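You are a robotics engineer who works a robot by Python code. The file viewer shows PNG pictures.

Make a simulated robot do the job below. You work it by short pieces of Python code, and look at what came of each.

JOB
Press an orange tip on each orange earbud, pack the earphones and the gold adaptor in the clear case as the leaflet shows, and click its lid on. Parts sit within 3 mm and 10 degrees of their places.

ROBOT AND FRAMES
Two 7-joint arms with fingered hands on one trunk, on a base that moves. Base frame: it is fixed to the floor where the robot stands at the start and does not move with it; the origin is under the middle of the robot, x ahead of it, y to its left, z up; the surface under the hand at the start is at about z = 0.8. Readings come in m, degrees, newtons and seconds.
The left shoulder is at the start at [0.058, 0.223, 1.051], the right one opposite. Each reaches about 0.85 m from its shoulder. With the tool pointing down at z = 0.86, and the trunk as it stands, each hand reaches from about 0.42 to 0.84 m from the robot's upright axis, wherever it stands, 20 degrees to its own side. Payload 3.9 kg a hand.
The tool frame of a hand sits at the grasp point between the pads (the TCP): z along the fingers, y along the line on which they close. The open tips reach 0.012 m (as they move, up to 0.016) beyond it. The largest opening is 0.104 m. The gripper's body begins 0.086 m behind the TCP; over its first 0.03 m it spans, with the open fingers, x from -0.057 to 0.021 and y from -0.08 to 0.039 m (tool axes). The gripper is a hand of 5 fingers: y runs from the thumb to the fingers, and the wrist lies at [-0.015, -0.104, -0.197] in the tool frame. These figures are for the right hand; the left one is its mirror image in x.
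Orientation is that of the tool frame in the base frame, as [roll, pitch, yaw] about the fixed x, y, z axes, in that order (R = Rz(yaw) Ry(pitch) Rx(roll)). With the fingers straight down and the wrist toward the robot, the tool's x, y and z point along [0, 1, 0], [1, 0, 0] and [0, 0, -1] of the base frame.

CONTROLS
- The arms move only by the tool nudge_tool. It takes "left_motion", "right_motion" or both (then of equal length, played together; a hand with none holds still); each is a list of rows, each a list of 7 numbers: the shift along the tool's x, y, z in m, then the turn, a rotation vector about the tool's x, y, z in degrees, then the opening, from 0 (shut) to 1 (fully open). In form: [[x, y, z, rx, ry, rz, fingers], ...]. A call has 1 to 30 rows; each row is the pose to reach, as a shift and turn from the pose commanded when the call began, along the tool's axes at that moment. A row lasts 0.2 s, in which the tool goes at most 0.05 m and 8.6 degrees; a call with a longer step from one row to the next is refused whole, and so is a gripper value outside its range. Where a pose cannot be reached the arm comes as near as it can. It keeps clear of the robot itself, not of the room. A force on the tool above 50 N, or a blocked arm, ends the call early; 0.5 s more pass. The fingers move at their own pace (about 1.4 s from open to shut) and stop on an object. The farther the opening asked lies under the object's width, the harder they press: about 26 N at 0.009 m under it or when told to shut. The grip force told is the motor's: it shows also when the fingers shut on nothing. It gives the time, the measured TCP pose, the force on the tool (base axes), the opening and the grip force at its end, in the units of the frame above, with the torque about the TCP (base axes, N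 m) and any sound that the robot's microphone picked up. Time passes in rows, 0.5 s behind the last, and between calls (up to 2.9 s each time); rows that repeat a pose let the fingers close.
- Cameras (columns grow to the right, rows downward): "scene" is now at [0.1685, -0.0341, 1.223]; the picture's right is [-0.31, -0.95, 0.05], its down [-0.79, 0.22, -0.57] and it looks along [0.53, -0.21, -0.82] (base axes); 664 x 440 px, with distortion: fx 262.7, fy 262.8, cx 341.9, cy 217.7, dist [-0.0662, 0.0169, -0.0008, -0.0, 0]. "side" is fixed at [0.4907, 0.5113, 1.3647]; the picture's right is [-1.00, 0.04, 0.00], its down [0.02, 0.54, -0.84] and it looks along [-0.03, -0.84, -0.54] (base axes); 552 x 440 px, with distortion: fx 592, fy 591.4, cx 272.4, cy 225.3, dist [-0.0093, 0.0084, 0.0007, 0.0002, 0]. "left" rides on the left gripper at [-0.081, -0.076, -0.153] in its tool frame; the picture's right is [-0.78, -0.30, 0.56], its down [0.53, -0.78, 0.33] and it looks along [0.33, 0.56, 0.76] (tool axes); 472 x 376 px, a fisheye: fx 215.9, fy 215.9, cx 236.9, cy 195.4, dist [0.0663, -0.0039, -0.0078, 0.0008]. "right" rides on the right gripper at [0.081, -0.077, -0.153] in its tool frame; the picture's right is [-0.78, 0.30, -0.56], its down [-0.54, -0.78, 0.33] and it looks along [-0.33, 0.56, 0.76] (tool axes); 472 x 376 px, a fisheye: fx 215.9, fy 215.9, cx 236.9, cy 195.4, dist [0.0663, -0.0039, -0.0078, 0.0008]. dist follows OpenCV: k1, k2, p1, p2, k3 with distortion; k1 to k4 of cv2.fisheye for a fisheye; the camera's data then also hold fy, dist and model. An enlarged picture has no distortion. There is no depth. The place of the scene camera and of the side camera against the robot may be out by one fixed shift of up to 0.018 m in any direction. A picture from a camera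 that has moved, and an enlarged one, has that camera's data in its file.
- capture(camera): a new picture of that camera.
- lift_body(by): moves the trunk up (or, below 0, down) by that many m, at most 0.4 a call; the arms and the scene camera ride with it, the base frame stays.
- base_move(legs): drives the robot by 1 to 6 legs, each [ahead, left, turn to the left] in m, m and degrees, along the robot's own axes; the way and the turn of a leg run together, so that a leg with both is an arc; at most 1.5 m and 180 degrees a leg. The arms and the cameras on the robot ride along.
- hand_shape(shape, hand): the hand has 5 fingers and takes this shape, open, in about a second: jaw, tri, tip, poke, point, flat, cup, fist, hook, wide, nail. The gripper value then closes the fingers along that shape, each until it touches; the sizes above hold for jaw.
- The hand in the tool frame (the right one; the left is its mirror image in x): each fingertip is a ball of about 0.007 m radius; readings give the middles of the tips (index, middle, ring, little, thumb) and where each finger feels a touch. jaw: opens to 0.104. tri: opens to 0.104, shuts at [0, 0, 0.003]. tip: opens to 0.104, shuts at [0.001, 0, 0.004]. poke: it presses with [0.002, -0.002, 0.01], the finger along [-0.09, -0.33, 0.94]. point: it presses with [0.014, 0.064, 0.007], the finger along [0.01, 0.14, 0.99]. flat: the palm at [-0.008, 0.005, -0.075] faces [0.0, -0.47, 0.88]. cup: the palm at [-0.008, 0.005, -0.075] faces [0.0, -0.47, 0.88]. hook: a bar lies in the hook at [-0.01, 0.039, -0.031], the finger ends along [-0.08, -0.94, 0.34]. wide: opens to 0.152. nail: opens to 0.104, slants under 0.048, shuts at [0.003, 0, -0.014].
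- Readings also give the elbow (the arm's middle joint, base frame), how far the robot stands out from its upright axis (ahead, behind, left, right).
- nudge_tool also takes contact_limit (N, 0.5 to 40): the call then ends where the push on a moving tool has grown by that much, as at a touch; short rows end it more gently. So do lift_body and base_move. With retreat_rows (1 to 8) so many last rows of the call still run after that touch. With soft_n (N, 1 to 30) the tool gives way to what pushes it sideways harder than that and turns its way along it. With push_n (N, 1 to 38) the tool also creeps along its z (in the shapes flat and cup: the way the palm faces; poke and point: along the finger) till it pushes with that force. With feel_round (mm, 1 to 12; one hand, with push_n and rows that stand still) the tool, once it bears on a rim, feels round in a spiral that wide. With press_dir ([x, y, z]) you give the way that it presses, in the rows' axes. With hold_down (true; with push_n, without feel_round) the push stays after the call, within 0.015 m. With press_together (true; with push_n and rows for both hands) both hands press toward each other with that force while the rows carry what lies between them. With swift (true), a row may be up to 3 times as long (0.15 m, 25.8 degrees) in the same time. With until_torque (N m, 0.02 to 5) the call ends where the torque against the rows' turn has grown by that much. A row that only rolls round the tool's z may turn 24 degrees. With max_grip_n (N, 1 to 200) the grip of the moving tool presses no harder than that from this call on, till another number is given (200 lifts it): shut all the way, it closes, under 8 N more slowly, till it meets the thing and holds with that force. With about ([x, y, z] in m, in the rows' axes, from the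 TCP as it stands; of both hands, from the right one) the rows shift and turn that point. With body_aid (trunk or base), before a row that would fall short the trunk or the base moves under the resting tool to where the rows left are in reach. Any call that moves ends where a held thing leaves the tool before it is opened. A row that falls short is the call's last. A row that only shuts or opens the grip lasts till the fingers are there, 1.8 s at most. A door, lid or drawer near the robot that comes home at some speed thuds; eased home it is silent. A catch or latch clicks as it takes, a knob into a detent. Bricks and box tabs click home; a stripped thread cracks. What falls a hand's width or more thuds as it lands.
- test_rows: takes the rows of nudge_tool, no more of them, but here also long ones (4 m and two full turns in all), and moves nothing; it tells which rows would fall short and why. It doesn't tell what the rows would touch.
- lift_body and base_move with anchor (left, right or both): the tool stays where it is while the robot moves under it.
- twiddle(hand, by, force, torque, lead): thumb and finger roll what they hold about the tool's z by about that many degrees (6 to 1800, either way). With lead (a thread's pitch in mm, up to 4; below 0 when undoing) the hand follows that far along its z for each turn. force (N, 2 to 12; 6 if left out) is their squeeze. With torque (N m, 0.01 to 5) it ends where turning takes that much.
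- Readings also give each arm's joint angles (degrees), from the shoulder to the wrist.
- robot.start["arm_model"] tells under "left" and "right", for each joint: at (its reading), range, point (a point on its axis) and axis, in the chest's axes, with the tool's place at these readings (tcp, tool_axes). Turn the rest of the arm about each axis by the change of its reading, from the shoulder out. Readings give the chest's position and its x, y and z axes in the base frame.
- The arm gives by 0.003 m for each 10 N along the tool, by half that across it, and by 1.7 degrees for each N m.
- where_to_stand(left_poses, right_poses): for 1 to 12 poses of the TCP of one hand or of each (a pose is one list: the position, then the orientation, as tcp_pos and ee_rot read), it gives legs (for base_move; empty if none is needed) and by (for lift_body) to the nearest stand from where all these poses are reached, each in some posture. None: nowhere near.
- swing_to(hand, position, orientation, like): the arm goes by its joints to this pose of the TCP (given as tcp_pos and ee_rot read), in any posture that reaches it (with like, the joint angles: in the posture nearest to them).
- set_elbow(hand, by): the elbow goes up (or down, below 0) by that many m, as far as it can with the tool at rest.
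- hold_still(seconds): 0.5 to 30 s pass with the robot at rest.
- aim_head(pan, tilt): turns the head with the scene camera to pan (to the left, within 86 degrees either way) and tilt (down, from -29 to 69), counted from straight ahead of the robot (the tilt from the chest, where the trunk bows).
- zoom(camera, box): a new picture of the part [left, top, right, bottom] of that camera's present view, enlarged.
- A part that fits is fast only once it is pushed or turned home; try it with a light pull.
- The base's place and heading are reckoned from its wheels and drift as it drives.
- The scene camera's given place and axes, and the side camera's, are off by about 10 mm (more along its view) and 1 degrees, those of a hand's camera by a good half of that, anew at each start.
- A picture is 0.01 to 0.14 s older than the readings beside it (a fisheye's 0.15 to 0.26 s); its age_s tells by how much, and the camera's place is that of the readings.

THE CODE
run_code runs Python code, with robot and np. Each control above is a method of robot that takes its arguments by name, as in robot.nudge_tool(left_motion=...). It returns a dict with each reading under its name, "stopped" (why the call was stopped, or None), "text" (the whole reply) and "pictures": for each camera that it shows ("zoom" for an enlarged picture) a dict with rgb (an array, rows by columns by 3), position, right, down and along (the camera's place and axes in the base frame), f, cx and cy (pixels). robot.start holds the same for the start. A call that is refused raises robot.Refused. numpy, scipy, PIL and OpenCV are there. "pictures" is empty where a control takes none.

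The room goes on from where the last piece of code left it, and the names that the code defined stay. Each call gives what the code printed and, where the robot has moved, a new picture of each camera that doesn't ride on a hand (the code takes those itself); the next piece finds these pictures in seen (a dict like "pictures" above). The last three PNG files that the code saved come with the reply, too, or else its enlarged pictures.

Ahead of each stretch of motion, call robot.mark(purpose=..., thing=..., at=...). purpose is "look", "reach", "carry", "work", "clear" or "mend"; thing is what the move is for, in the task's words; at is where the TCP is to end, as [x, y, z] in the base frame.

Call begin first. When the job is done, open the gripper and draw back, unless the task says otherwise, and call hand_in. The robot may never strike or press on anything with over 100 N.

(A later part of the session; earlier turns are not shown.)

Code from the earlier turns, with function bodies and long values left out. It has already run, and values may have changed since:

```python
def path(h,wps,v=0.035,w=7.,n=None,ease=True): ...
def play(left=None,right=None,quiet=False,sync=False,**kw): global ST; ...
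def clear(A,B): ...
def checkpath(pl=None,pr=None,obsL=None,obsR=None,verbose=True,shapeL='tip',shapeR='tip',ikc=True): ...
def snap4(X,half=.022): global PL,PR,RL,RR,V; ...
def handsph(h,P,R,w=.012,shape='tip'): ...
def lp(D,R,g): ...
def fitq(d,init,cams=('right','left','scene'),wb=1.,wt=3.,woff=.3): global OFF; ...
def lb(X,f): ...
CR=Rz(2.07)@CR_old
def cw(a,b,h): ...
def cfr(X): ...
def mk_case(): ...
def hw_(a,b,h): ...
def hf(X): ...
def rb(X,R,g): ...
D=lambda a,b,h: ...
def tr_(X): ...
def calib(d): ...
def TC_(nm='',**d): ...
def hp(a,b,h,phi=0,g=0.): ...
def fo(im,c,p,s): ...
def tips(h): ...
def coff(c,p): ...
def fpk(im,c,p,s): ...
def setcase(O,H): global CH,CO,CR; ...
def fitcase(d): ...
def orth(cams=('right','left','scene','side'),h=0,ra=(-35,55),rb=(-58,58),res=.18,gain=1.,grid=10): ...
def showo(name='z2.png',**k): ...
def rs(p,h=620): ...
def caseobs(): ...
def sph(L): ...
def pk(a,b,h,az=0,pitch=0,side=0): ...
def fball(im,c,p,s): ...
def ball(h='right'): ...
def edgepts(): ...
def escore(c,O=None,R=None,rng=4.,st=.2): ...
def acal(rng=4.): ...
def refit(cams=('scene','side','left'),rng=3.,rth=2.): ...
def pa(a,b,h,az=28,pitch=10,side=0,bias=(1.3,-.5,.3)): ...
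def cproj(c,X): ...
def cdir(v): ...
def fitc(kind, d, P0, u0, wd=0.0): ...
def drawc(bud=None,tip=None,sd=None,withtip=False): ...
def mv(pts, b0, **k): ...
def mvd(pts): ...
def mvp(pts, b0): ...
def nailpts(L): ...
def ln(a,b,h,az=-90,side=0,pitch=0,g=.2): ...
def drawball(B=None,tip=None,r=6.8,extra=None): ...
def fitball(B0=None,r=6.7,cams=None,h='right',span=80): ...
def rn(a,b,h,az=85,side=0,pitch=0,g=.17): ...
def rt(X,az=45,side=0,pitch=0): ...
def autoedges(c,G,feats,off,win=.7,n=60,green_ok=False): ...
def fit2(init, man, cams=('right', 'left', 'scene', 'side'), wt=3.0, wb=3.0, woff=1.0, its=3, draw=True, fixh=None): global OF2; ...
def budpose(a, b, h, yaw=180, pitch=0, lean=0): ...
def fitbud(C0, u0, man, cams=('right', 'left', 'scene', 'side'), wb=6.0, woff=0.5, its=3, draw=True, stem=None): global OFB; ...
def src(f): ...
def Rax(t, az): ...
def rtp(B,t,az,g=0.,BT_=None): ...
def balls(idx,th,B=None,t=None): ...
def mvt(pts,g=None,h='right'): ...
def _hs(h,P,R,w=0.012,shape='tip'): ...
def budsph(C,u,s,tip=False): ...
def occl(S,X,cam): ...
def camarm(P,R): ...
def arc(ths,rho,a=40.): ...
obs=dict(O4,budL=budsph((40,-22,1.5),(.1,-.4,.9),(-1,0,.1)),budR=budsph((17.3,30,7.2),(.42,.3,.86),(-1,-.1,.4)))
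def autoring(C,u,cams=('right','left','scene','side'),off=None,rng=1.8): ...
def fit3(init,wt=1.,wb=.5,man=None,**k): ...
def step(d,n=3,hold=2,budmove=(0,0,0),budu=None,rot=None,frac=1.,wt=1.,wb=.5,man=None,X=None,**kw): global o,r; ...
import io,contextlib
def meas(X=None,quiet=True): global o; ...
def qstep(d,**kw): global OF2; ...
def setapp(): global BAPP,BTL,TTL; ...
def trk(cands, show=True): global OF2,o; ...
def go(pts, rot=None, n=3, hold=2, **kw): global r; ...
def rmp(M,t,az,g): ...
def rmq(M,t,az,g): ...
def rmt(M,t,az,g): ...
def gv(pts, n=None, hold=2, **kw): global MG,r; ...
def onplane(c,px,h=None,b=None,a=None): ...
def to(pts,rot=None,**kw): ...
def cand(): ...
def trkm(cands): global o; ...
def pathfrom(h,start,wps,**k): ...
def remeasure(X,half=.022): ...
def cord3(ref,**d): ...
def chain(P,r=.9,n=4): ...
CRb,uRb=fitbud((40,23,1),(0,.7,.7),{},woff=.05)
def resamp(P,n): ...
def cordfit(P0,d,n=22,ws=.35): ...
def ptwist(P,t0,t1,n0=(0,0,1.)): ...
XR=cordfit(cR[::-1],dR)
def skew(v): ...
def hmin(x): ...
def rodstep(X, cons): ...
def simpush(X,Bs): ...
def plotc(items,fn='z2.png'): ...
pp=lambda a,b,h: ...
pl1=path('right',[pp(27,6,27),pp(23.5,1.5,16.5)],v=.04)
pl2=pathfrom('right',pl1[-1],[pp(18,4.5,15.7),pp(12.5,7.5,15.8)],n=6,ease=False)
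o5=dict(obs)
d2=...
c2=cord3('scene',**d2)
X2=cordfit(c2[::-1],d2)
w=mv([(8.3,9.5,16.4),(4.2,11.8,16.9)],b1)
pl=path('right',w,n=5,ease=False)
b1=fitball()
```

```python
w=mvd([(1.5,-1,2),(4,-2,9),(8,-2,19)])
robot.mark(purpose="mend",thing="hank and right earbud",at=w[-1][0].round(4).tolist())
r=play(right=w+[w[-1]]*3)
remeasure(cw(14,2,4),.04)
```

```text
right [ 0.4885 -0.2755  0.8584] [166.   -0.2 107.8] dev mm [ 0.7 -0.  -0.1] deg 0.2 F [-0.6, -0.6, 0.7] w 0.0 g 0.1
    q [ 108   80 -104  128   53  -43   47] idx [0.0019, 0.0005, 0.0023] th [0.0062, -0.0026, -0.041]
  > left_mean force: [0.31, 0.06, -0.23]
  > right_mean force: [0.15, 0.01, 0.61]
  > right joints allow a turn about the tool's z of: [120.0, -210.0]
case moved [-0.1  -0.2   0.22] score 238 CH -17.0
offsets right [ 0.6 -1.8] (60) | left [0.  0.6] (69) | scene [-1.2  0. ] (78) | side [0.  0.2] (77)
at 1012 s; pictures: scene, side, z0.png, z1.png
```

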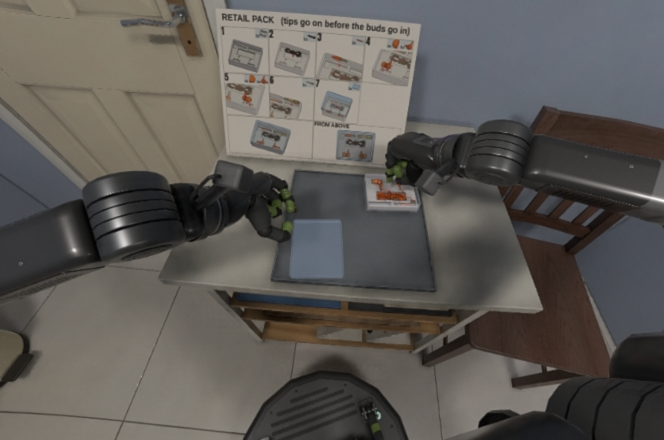

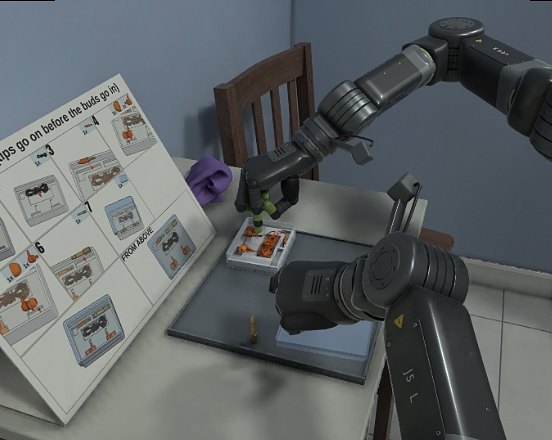

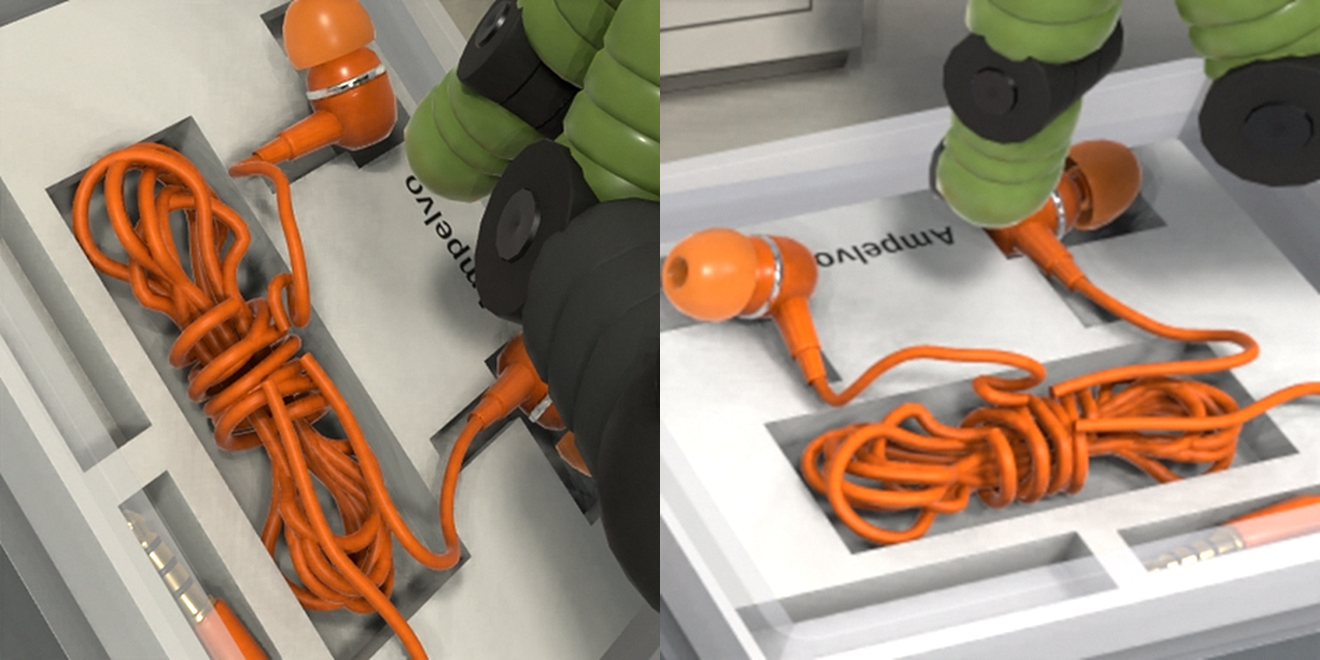

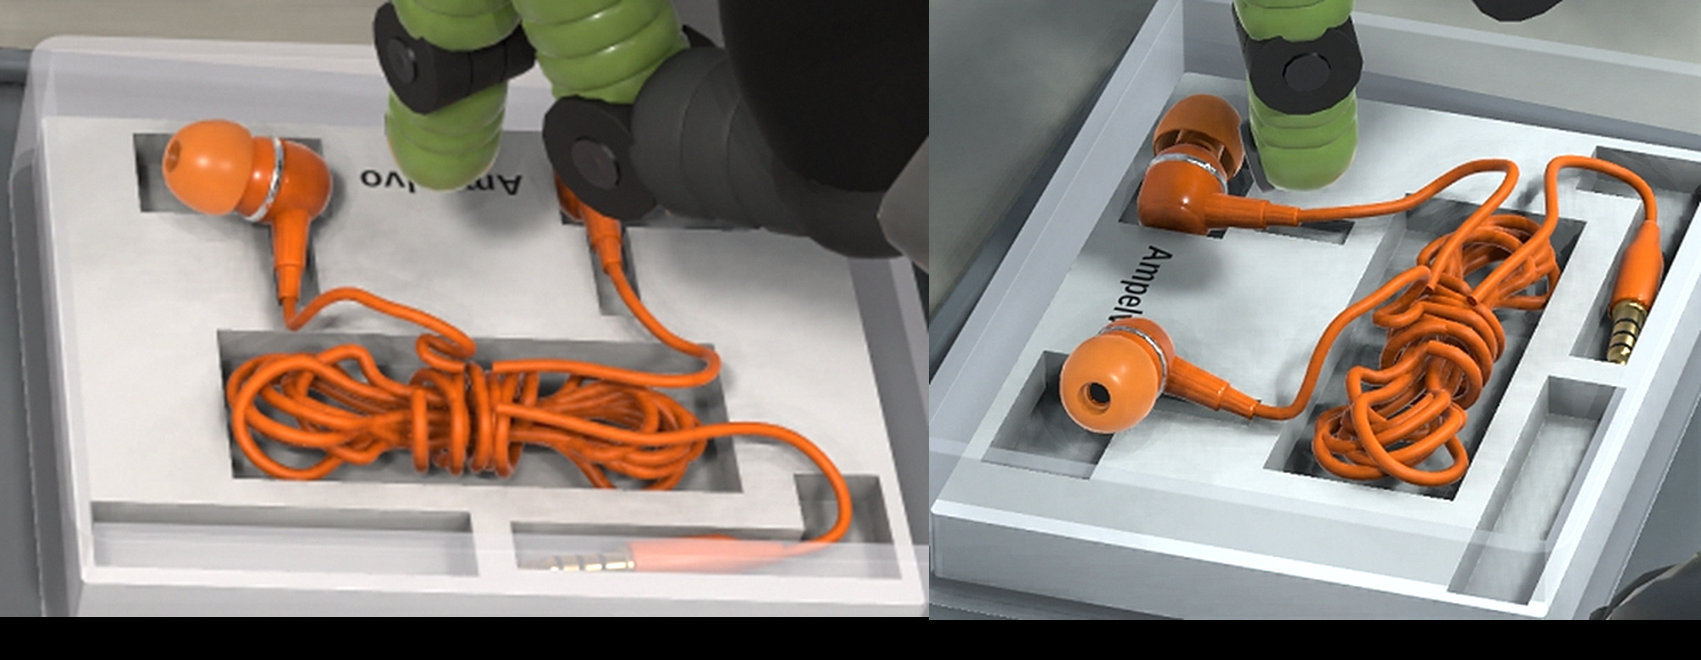

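```python
rootL=TC_('L root (was 2.1,-3.6,7.6)',right=(306,360),left=(1052,391),scene=(496,367),side=(1428,290))
rootP=TC_('plug root',right=(268,386),left=(1078,426),scene=(498,409),side=(1472,300))
TC_('plug tip',right=(127,512),left=(1150,570),scene=(522,563),side=(1615,368))
TC_('plug body end',right=(208,605),left=(1236,537),scene=(634,558),side=(1630,303))
d3=dict(scene=[(288,295),(290,314),(293,325),(305,316),(322,302),(343,293),(365,297),(392,310),(420,319),(445,329),(462,341),(469,351),(460,355),(445,347),(430,340),(421,347),(428,360),(448,367),(465,370)],
 left=[(817,378),(827,394),(837,401),(852,390),(870,372),(892,358),(920,353),(950,356),(985,358),(1015,360),(1035,367),(1041,378),(1028,385),(1005,384),(986,381),(980,388),(990,397),(1010,400),(1030,400)],
 side=[(1255,409),(1275,414),(1295,412),(1306,395),(1315,365),(1328,335),(1345,315),(1370,300),(1392,285),(1410,274),(1424,270),(1422,283),(1408,298),(1390,309),(1379,316),(1382,324),(1400,321),(1420,308),(1432,298)],
 right=[(255,161),(238,168),(232,173),(245,170),(262,168),(277,176),(284,198),(290,230),(297,265),(301,295),(301,318),(296,322),(292,305),(290,287),(283,278),(276,286),(276,308),(284,332)])
c3=cord3('left',**d3)
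X3=cordfit(c3[::-1],d3);print(X3.round(1),'PT',ptwist(resamp(X3,80),(0,1,0),(1,0,0)))
with contextlib.redirect_stdout(io.StringIO()): snap4(cw(33,-25,3),.022)
CL,uL=fitbud((39.5,-23,1.2),(.05,-.95,.3),{},cams=('left','side','right'),woff=.1,draw=False)
with contextlib.redirect_stdout(io.StringIO()): snap4(cw(31,24,5),.022)
CRb,uRb=fitbud((37,22.5,5),(0,.93,.35),{},woff=.1)
```

```text
L root (was 2.1,-3.6,7.6) [ 0.5 -1.   7.6] [-0.2  0.   0.2  0.1 -0.2 -0.  -0.3 -0.2]
plug root [-5.9 -0.8  7.2] [-0.1  0.  -0.1  0.1  0.1 -0.3  0.1 -0.1]
plug tip [-24.5  -3.1  -1.2] [-0.1  0.2 -0.5 -0.1  0.1  0.2  0.2 -0.4]
plug body end [-22.9 -16.6  -0.6] [-0.3  0.9 -0.2 -0.2 -0.6 -0.5  0.1 -0.1]
(817, 378) [16.7 22.8  2. ] 0.43
(827, 394) [14.1 22.6  1.4] 0.08
(837, 401) [11.5 22.8  2.4] 0.09
(852, 390) [ 9.7 22.6  6. ] 0.26
(870, 372) [ 9.2 21.3  9.2] 0.45
(892, 358) [ 8.1 19.8 12.2] 0.40
(920, 353) [ 6.5 17.3 13.8] 0.05
(950, 356) [ 4.7 14.  14. ] 0.10
(985, 358) [ 2.1 10.8 15. ] 0.10
(1015, 360) [-0.2  8.2 16. ] 0.08
(1035, 367) [-1.2  5.6 15. ] 0.09
(1041, 378) [-0.8  3.4 12.2] 0.22
(1028, 385) [0.8 3.3 9.6] 0.09
(1005, 384) [2.5 5.3 8.8] 0.04
(986, 381) [4.1 7.  8.4] 0.10
(980, 388) [3.4 8.1 8. ] 0.21
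(990, 397) [2.1 7.2 7.4] 0.20
(1010, 400) [0.8 5.  7.4] 0.16
(1030, 400) [-0.4  3.1  8. ] 0.14
[[-1.1  3.3  8.8]
 [ 0.5  5.9  7.9]
 [ 2.5  7.8  7.6]
 [ 4.1  7.5  8.3]
 [ 2.7  5.4  8.7]
 [ 0.7  3.7  9.6]
 [-0.5  3.2 11.6]
 [-1.   4.3 13.8]
 [-0.9  6.2 15.4]
 [ 0.1  8.4 15.8]
 [ 1.7 10.4 15.3]
 [ 3.3 12.3 14.5]
 [ 4.8 14.4 14.1]
 [ 6.2 16.6 13.9]
 [ 7.4 18.7 13.2]
 [ 8.2 20.4 11.4]
 [ 8.8 21.5  9.2]
 [ 9.3 22.5  6.7]
 [10.  22.8  4.2]
 [11.6 22.7  2.2]
 [14.1 22.6  1.5]
 [16.7 22.8  2.1]] PT -153.32023289626125
n {'left': 50, 'side': 60, 'right': 29} med 0.59 off [[0.0, 0.6], [-0.0, 0.2], [0.2, -1.8]]
bud [ 40.  -23.3   1.6] axis [ 0.063 -0.98   0.19 ] elev 10.9 yaw 3.7 dome centre [ 40.6 -32.8   3.5]
n {'right': 80, 'left': 60, 'scene': 76, 'side': 33} med 0.63 off [[0.5, -1.9], [-0.0, 0.6], [-1.2, 0.0], [0.0, 0.2]]
bud [33.8 23.1  5.4] axis [-0.034  0.945  0.326] elev 19.0 yaw -2.1 dome centre [33.5 32.2  8.6]
at 1012 s; pictures: z0.png, z1.png, z2.png
```

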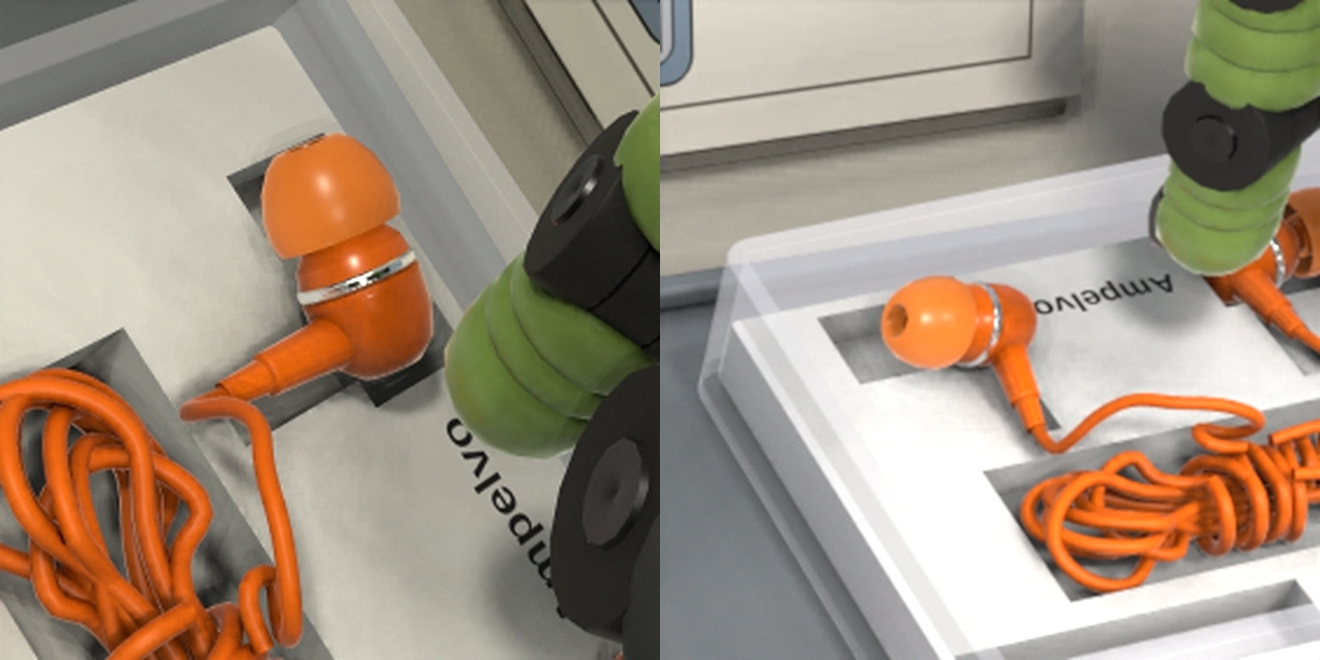

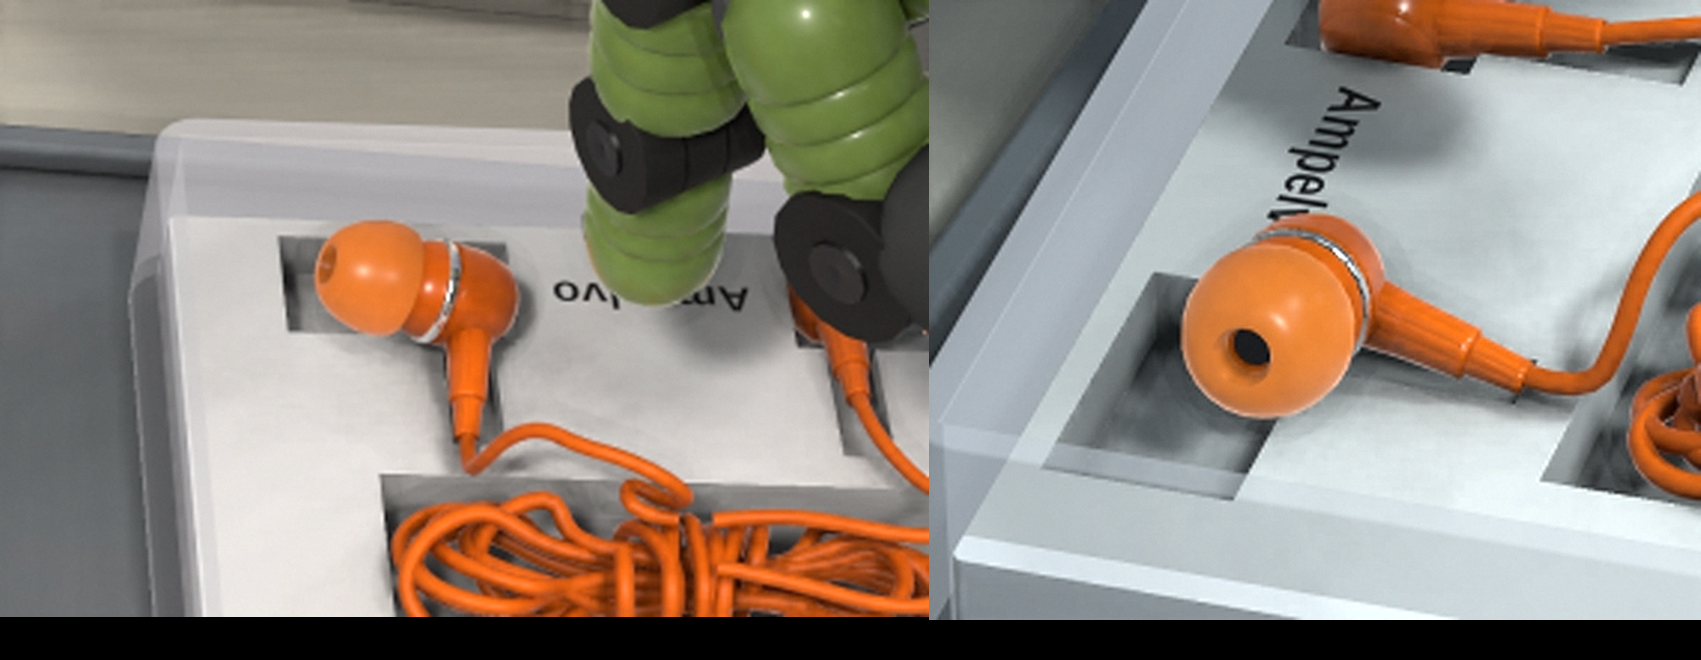

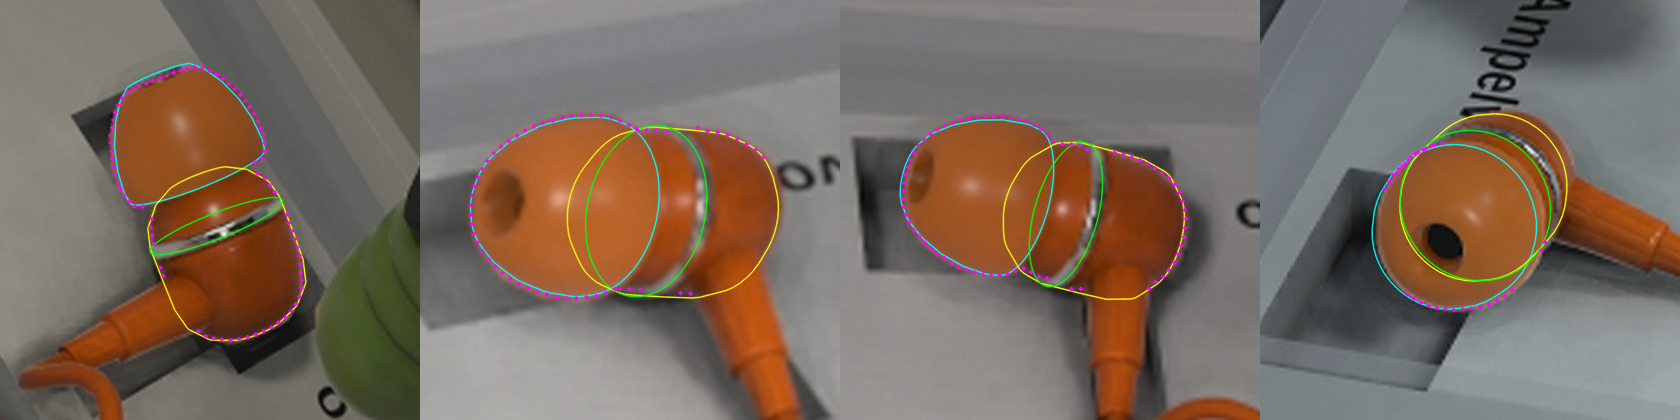

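```python
obs['budR']=budsph(cfr(CRb),uRb@CR,(-1,0,-.2),True);obs['budL']=budsph(cfr(CL),uL@CR,(-1,0,.05),True);obs['arch']=chain(X3)
q=pk(30.3,24.7,21.5,az=5,pitch=18)
pl=path('right',[pk(24,20,31,az=18,pitch=16),q],v=.012)
checkpath(pr=pl,obsR=obs,shapeR='poke')
e=pk(36.5,24.5,12.3,az=5,pitch=18);print({k:clear(handsph('right',e[0],e[1],0,'poke'),v) for k,v in obs.items() if k in('arch','case')})
robot.mark(purpose="mend",thing="right earbud back into its pocket",at=q[0].round(4).tolist())
r=play(right=pl+[pl[-1]]*2,contact_limit=3)
remeasure(cw(30,24,8))
b1=fitball(cams=('right','left','side'))
CRb,uRb=fitbud(cfr(CRb),uRb@CR,{},cams=('right','left','side'),woff=.05,draw=False)
```

```text
5 rows {'r-case': (15.8, 4), 'r-lid': (101.4, 4), 'r-leaf': (62.0, 4), 'r-adap': (146.7, 4), 'r-budL': (40.0, 4), 'r-budR': (1.2, 4), 'r-arch': (15.0, 0), 'r-low': (26.3, 4), 'r-ikerr': (-0.0, 4), 'r-margin': (12.5, 3), 'r-tab': (148.0, 4), 'hands': (93.7, 4)} {'left': [82, 33, -74, 126, 51, -65, 90], 'right': [82, 66, -82, 131, 25, -79, 83]}
{'case': (np.float64(7.1), 0, 192), 'arch': (np.float64(14.3), 15, 54)}
right [ 0.5072 -0.2674  0.8447] [161.9   0.   78.1] dev mm [-0.6 -1.   0.2] deg 0.1 F [0.1, -0.4, -0.5] w 0.0 g 0.1
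    q [ 100   66 -103  132   26  -75   91] idx [0.0019, 0.0005, 0.0023] th [0.0062, -0.0026, -0.041]
  > left_mean force: [-0.02, -0.06, 0.09]
  > right_mean force: [0.14, -0.58, -0.47]
  > right joints allow a turn about the tool's z of: [90.0, -250.0]
case moved [-0.11 -0.2  -0.05] score 201 CH -17.0
offsets right [ 0.8 -1.6] (57) | left [0.4 0.6] (53) | scene [-1.2  0. ] (58) | side [0.  0.2] (75)
ball seen [31.7 24.4 22.5] r 6.7 kin [32.7 24.7 22.9] n {'right': 11, 'left': 15, 'side': 12} rms 0.21
n {'right': 68, 'left': 64, 'side': 63} med 0.62 off [[1.2, -1.6], [0.4, 0.6], [0.0, 0.2]]
bud [33.2 23.7  6.3] axis [-0.018  0.954  0.299] elev 17.4 yaw -1.1 dome centre [33.  33.   9.2]
at 1014 s; pictures: scene, side, z0.png, z1.png
```

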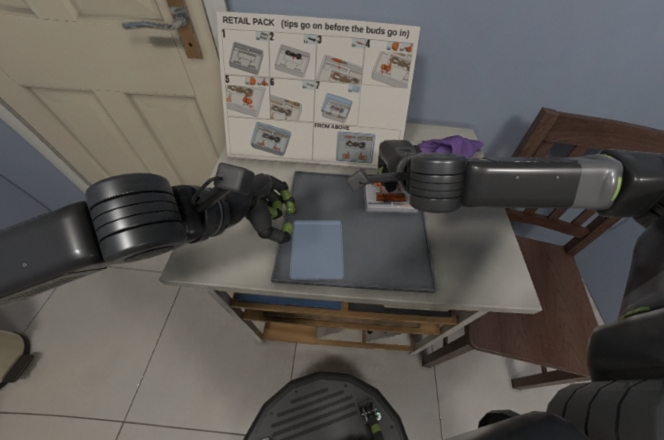

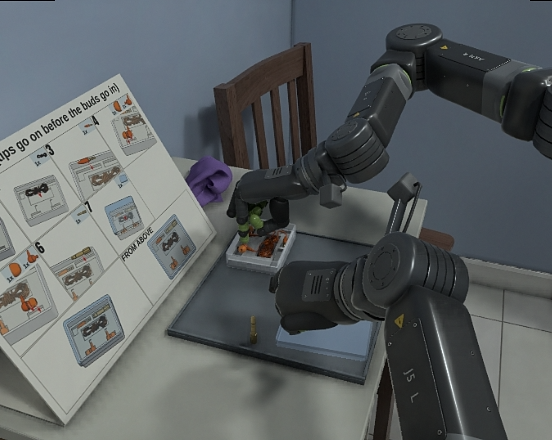

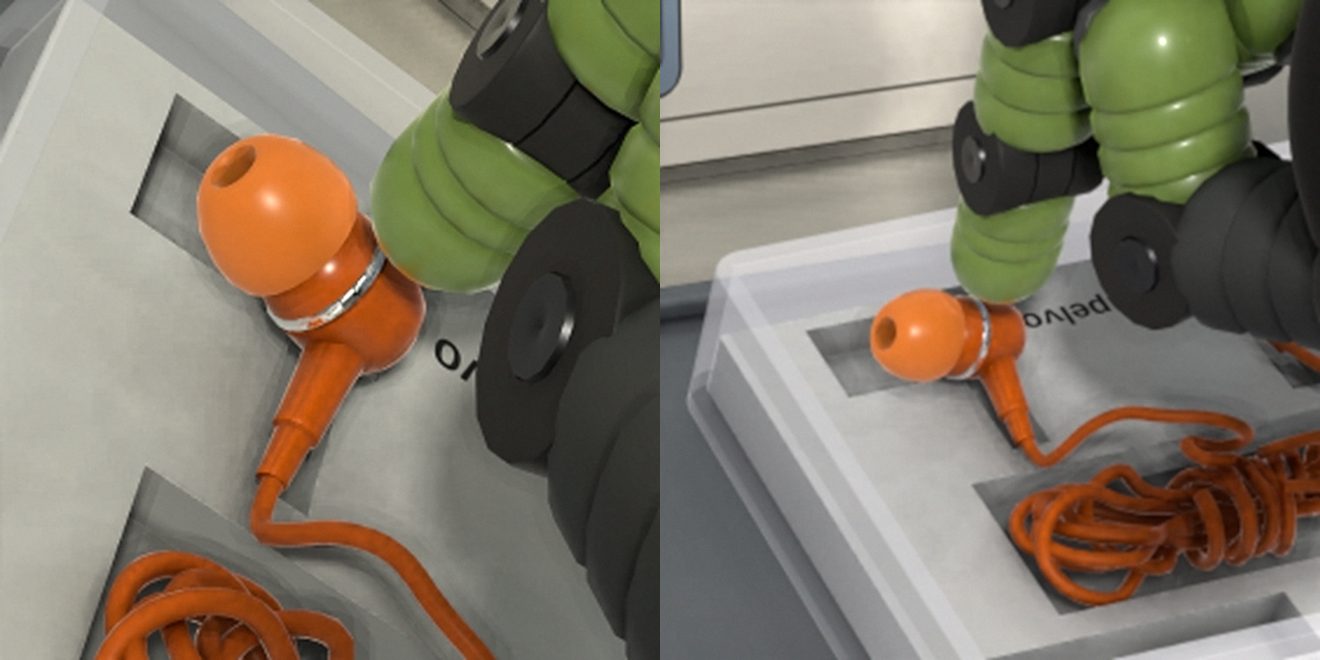

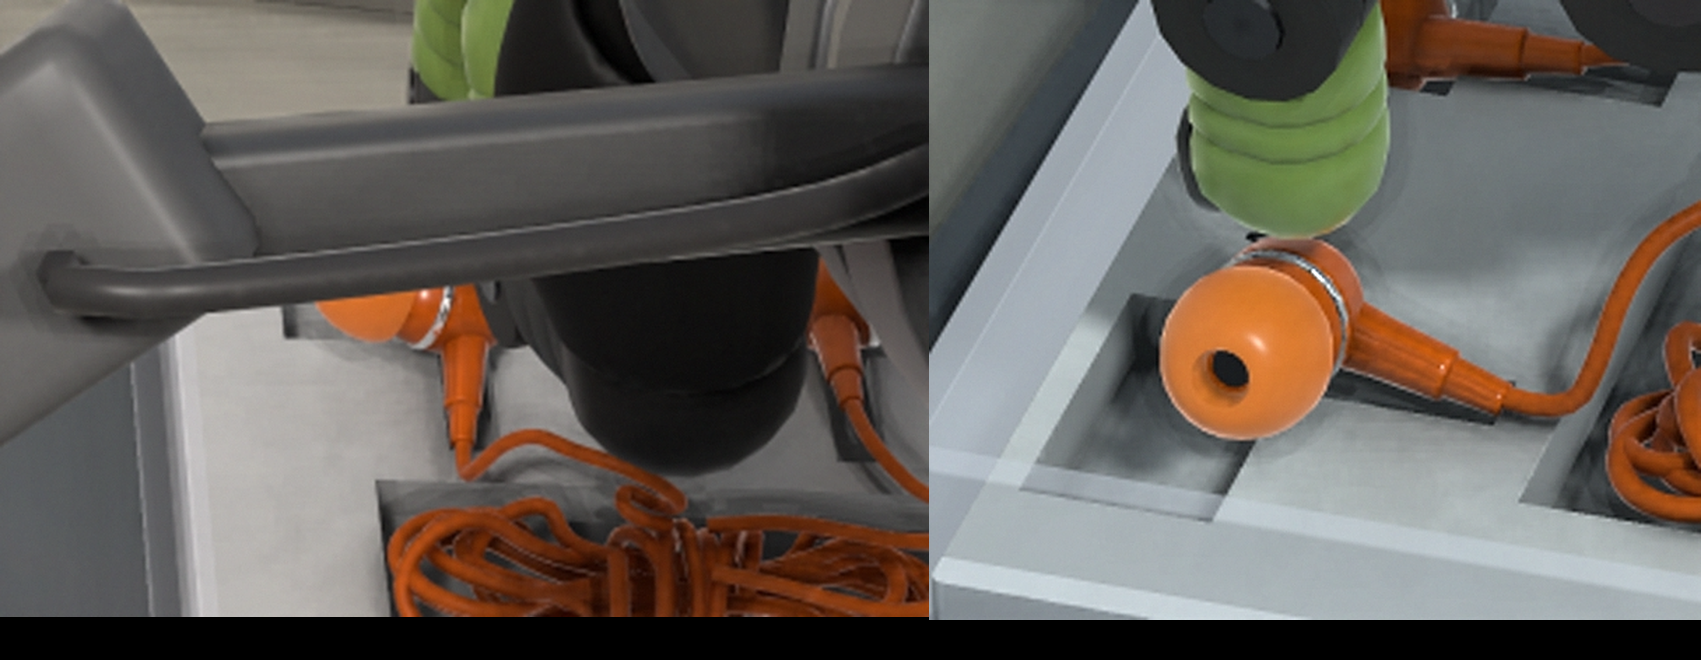

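```python
w=mv([(30.1,23.9,20),(30.3,23.9,18.0),(31.5,23.9,17.5),(32.7,23.9,16.9),(34.2,24,15.5)],b1)
r=play(right=w+[w[-1]]*2,contact_limit=2.2)
with contextlib.redirect_stdout(io.StringIO()): snap4(cw(30,24,6),.024)
b1=fitball(cams=('right','left','side'))
CRb,uRb=fitbud((37.3,23.7,4),(0,.98,.15),{},cams=('right','left','side'),woff=.1)
```

```text
right [ 0.5089 -0.2668  0.8405] [162.    0.   78.2] dev mm [0. 0. 0.] deg 0.0 F [0.2, 0.6, 0.9] w 0.0 g 0.0
    q [ 102   65 -105  131   26  -75   92] idx [0.0012, 0.001, 0.0026] th [0.0062, -0.0026, -0.041]
  > right_touch: [[0.0041, -0.0014, 0.009], -, -, -, -]
  > right joints allow a turn about the tool's z of: [90.0, -250.0]
  > stopped in row 6 (right hand): the force on the tool changed by as much as was asked; the commanded pose now lies on the row's line, as far along as the tool got
STOPPED stopped in row 6 (right hand): the force on the tool changed by as much as was asked; the commanded pose now lies on the row's line, as far along as the tool got
ball seen [34.9 24.3 17. ] r 6.7 kin [31.9 24.4 17.8] n {'right': 5, 'left': 10, 'side': 7} rms 0.47
n {'right': 60, 'left': 60, 'side': 58} med 0.61 off [[1.6, 0.3], [0.4, 0.6], [-0.0, -0.0]]
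bud [35.  24.5  5.8] axis [-0.007  0.989  0.145] elev 8.3 yaw -0.4 dome centre [34.9 34.1  7.3]
at 1016 s; pictures: scene, side, z0.png, z1.png, z2.png
```

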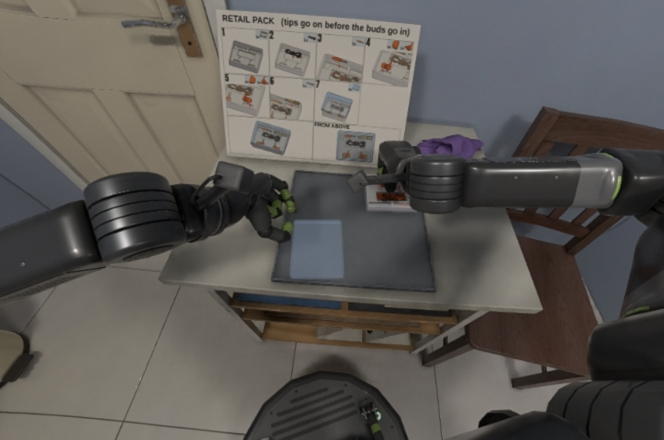

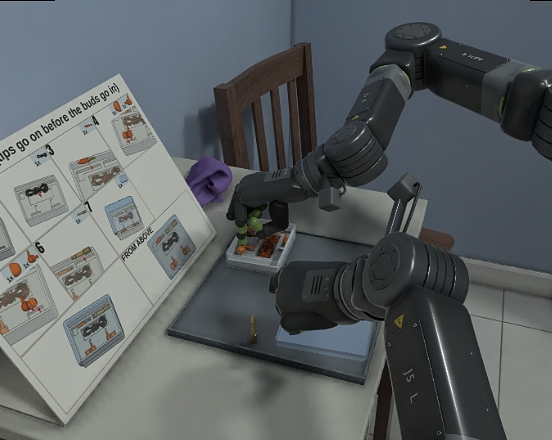

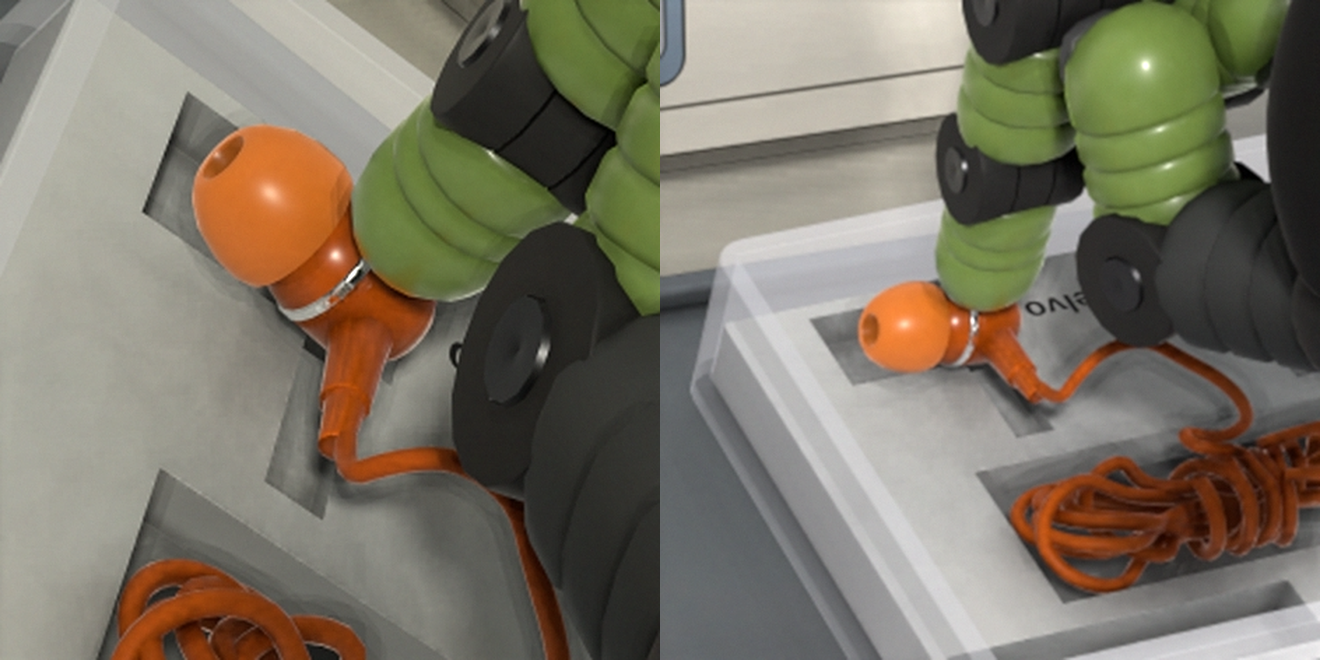

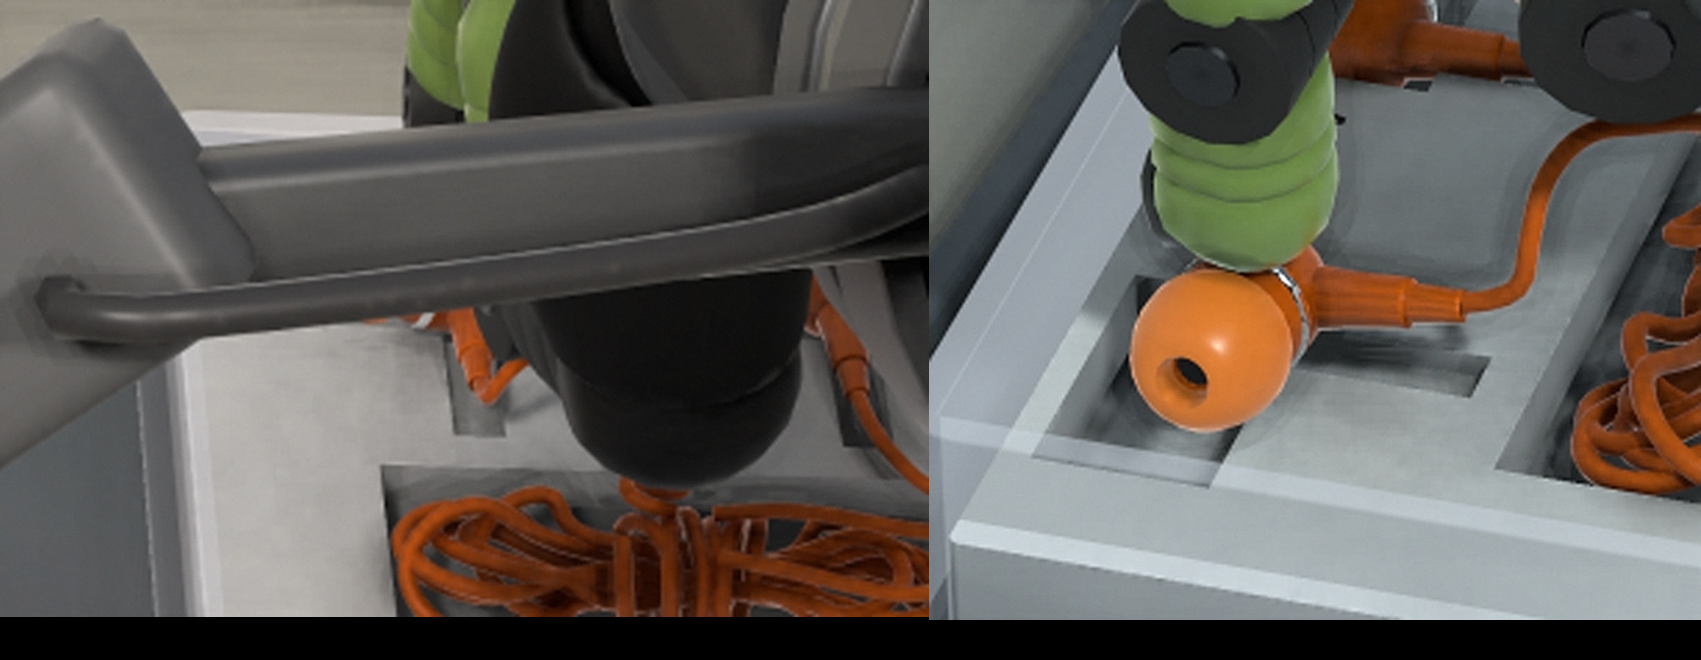

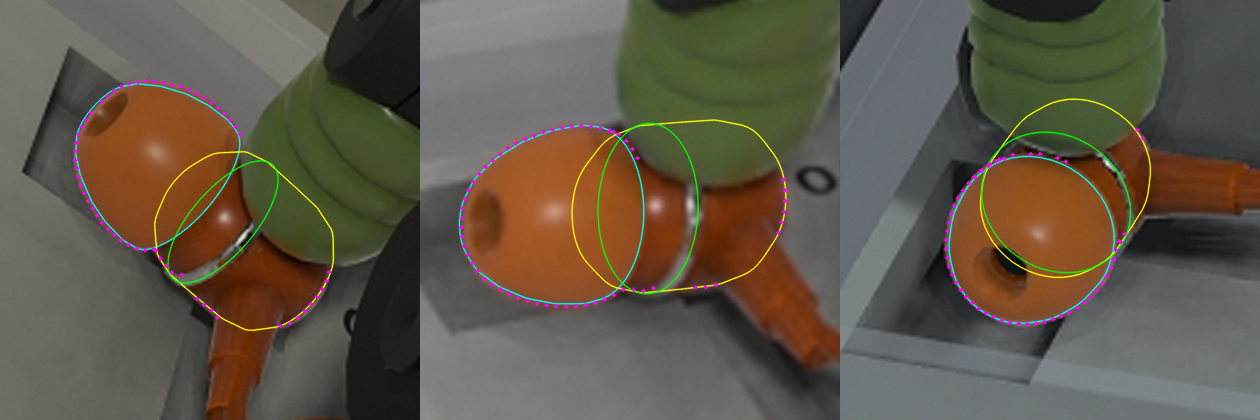

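```python
b0=np.array([33.5,24.3,17.2])
w=mv([(33,24.3,20.5),(28,25,21),(23.5,25.6,19.3),(22,25.8,16)],b0)
r=play(right=w+[w[-1]]*2,contact_limit=2.2)
remeasure(cw(28,24,7),.024)
b1=fitball(cams=('right','left','side'))
CRb,uRb=fitbud(cfr(CRb),uRb@CR,{},cams=('right','left','side'),woff=.05)
```

```text
right [ 0.4981 -0.262   0.839 ] [161.9   0.   78.1] dev mm [-0.2 -0.  -0.3] deg 0.1 F [0.0, -0.1, 0.5] w 0.0 g 0.1
    q [ 101   66 -105  134   25  -77   93] idx [0.0012, 0.001, 0.0026] th [0.0062, -0.0026, -0.041]
  > left_mean force: [0.17, -0.18, 0.17]
  > right_mean force: [0.24, 0.03, -0.24]
  > right joints allow a turn about the tool's z of: [80.0, -250.0]
case moved [ 0.09  0.23 -0.08] score 178 CH -17.1
offsets right [ 0. -1.] (42) | left [0.  0.6] (50) | scene [-1.2  0. ] (50) | side [0.  0.2] (63)
ball seen [21.4 25.7 16.7] r 6.6 kin [20.3 26.  16.7] n {'right': 1, 'left': 8, 'side': 7} rms 0.21
n {'right': 51, 'left': 52, 'side': 62} med 0.64 off [[0.6, -1.1], [0.0, 0.6], [-0.0, 0.2]]
bud [35.4 23.3  5.6] axis [-0.043  0.962  0.27 ] elev 15.7 yaw -2.6 dome centre [35.  32.7  8.2]
at 1017 s; pictures: scene, side, z0.png, z1.png, z2.png
```

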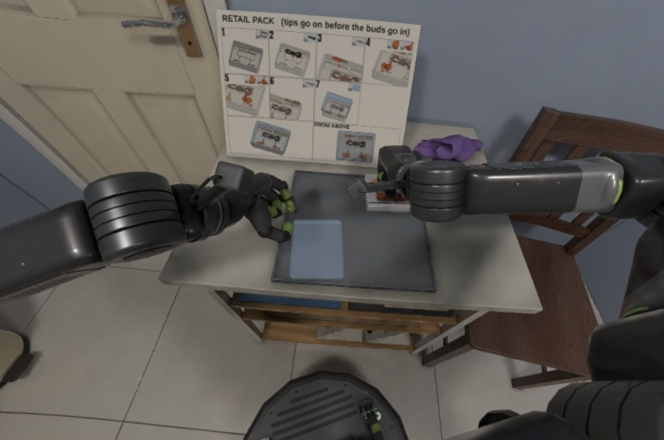

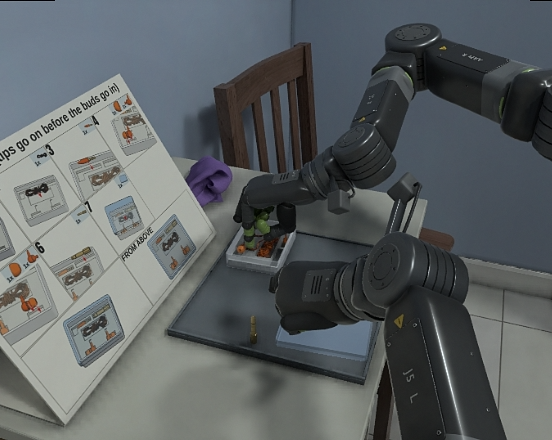

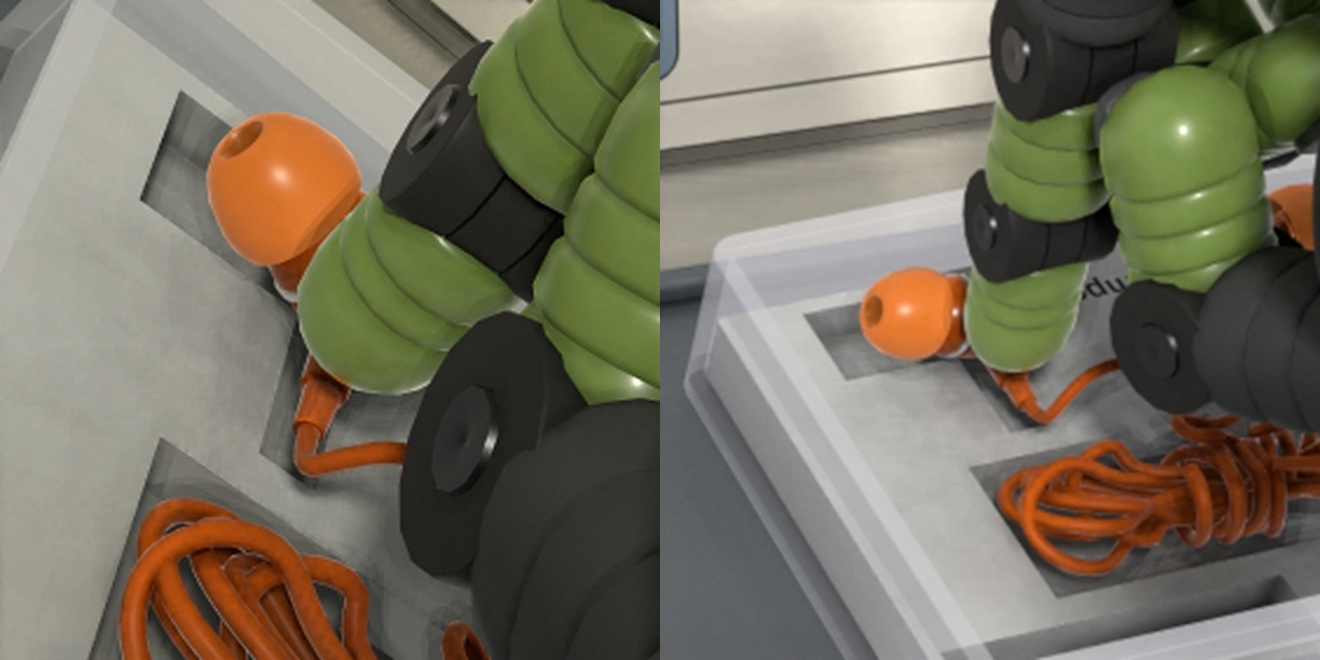

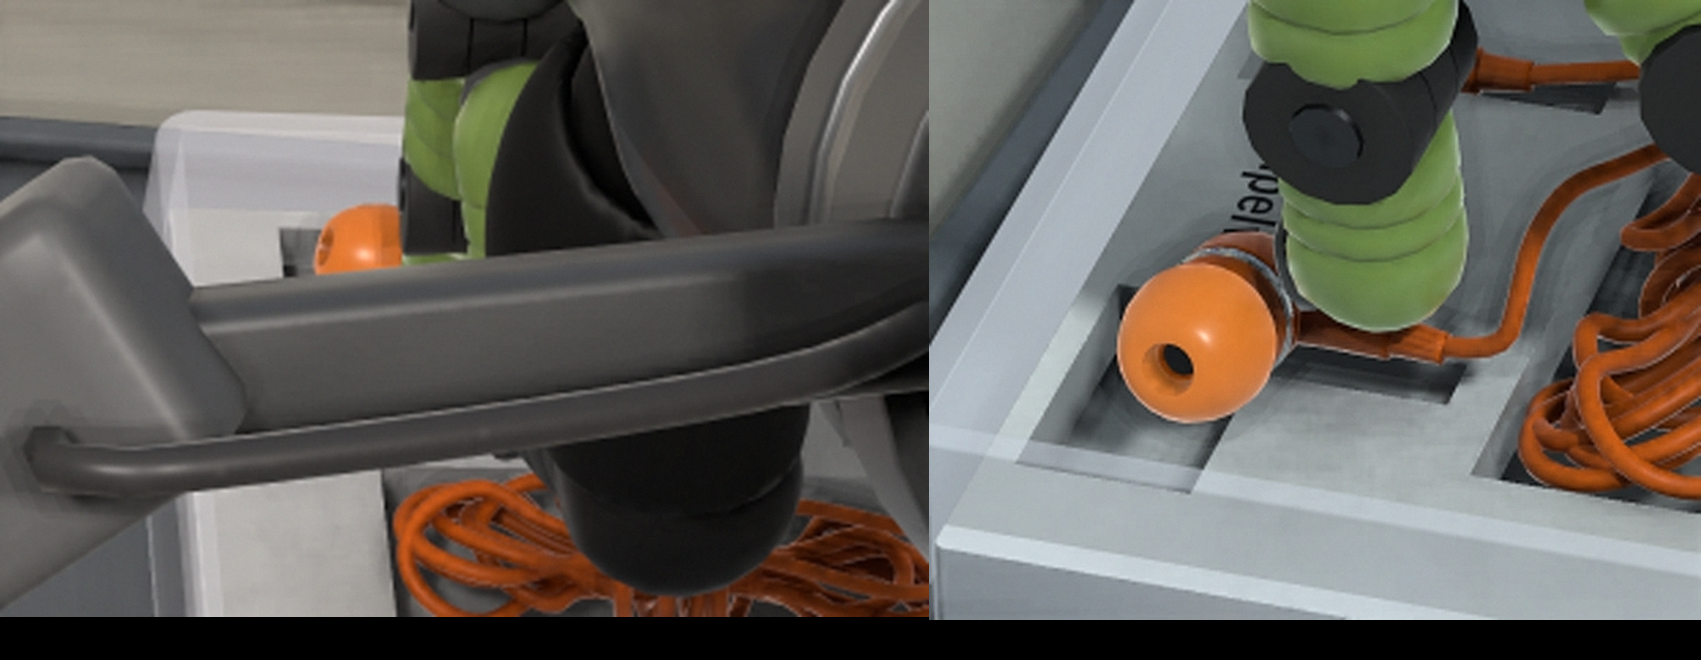

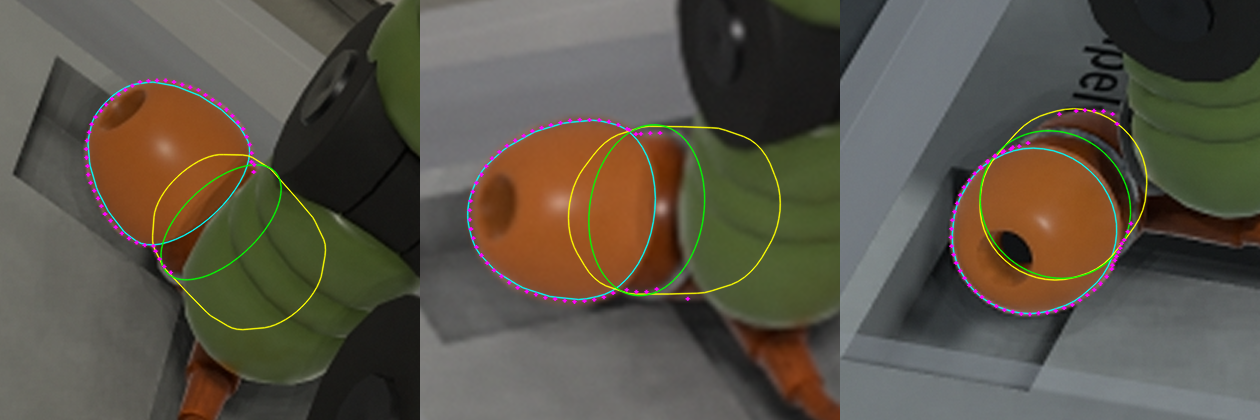

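```python
w=mv([(22.3,25.3,14.8),(24,25.3,14.1),(25.5,25.3,13.6),(27,25.3,12.9),(28.3,25.3,11.9)],b1)
r=play(right=w+[w[-1]]*2,contact_limit=2.2)
with contextlib.redirect_stdout(io.StringIO()): snap4(cw(28,22,6),.026)
b1=fitball(cams=('right','left','side'))
CRb,uRb=fitbud((39,23.3,3),(0,.97,.22),{},cams=('right','left','side'),woff=.1)
```

```text
right [ 0.5052 -0.2647  0.8318] [162.1   0.   78.2] dev mm [ 0.4 -0.3 -2.7] deg 0.1 F [-0.2, -0.4, -0.1] w 0.0 g 0.0
    q [ 101   65 -105  132   24  -75   93] idx [0.0012, 0.001, 0.0026] th [0.0062, -0.0026, -0.041]
  > left_mean force: [0.34, 0.05, 0.09]
  > right_mean force: [-0.32, 0.15, 0.8]
  > right joints allow a turn about the tool's z of: [90.0, -60.0]
ball seen [28.7 26.4 11. ] r 6.7 kin [28.  26.8 11.1] n {'right': 0, 'left': 5, 'side': 3} rms 0.03
n {'right': 46, 'left': 53, 'side': 54} med 0.49 off [[0.4, -1.2], [0.0, 0.6], [-0.0, 0.5]]
bud [40.6 22.8 -0.1] axis [-0.146  0.961  0.233] elev 13.5 yaw -8.6 dome centre [39.1 32.2  2.1]
at 1019 s; pictures: scene, side, z0.png, z1.png, z2.png
```

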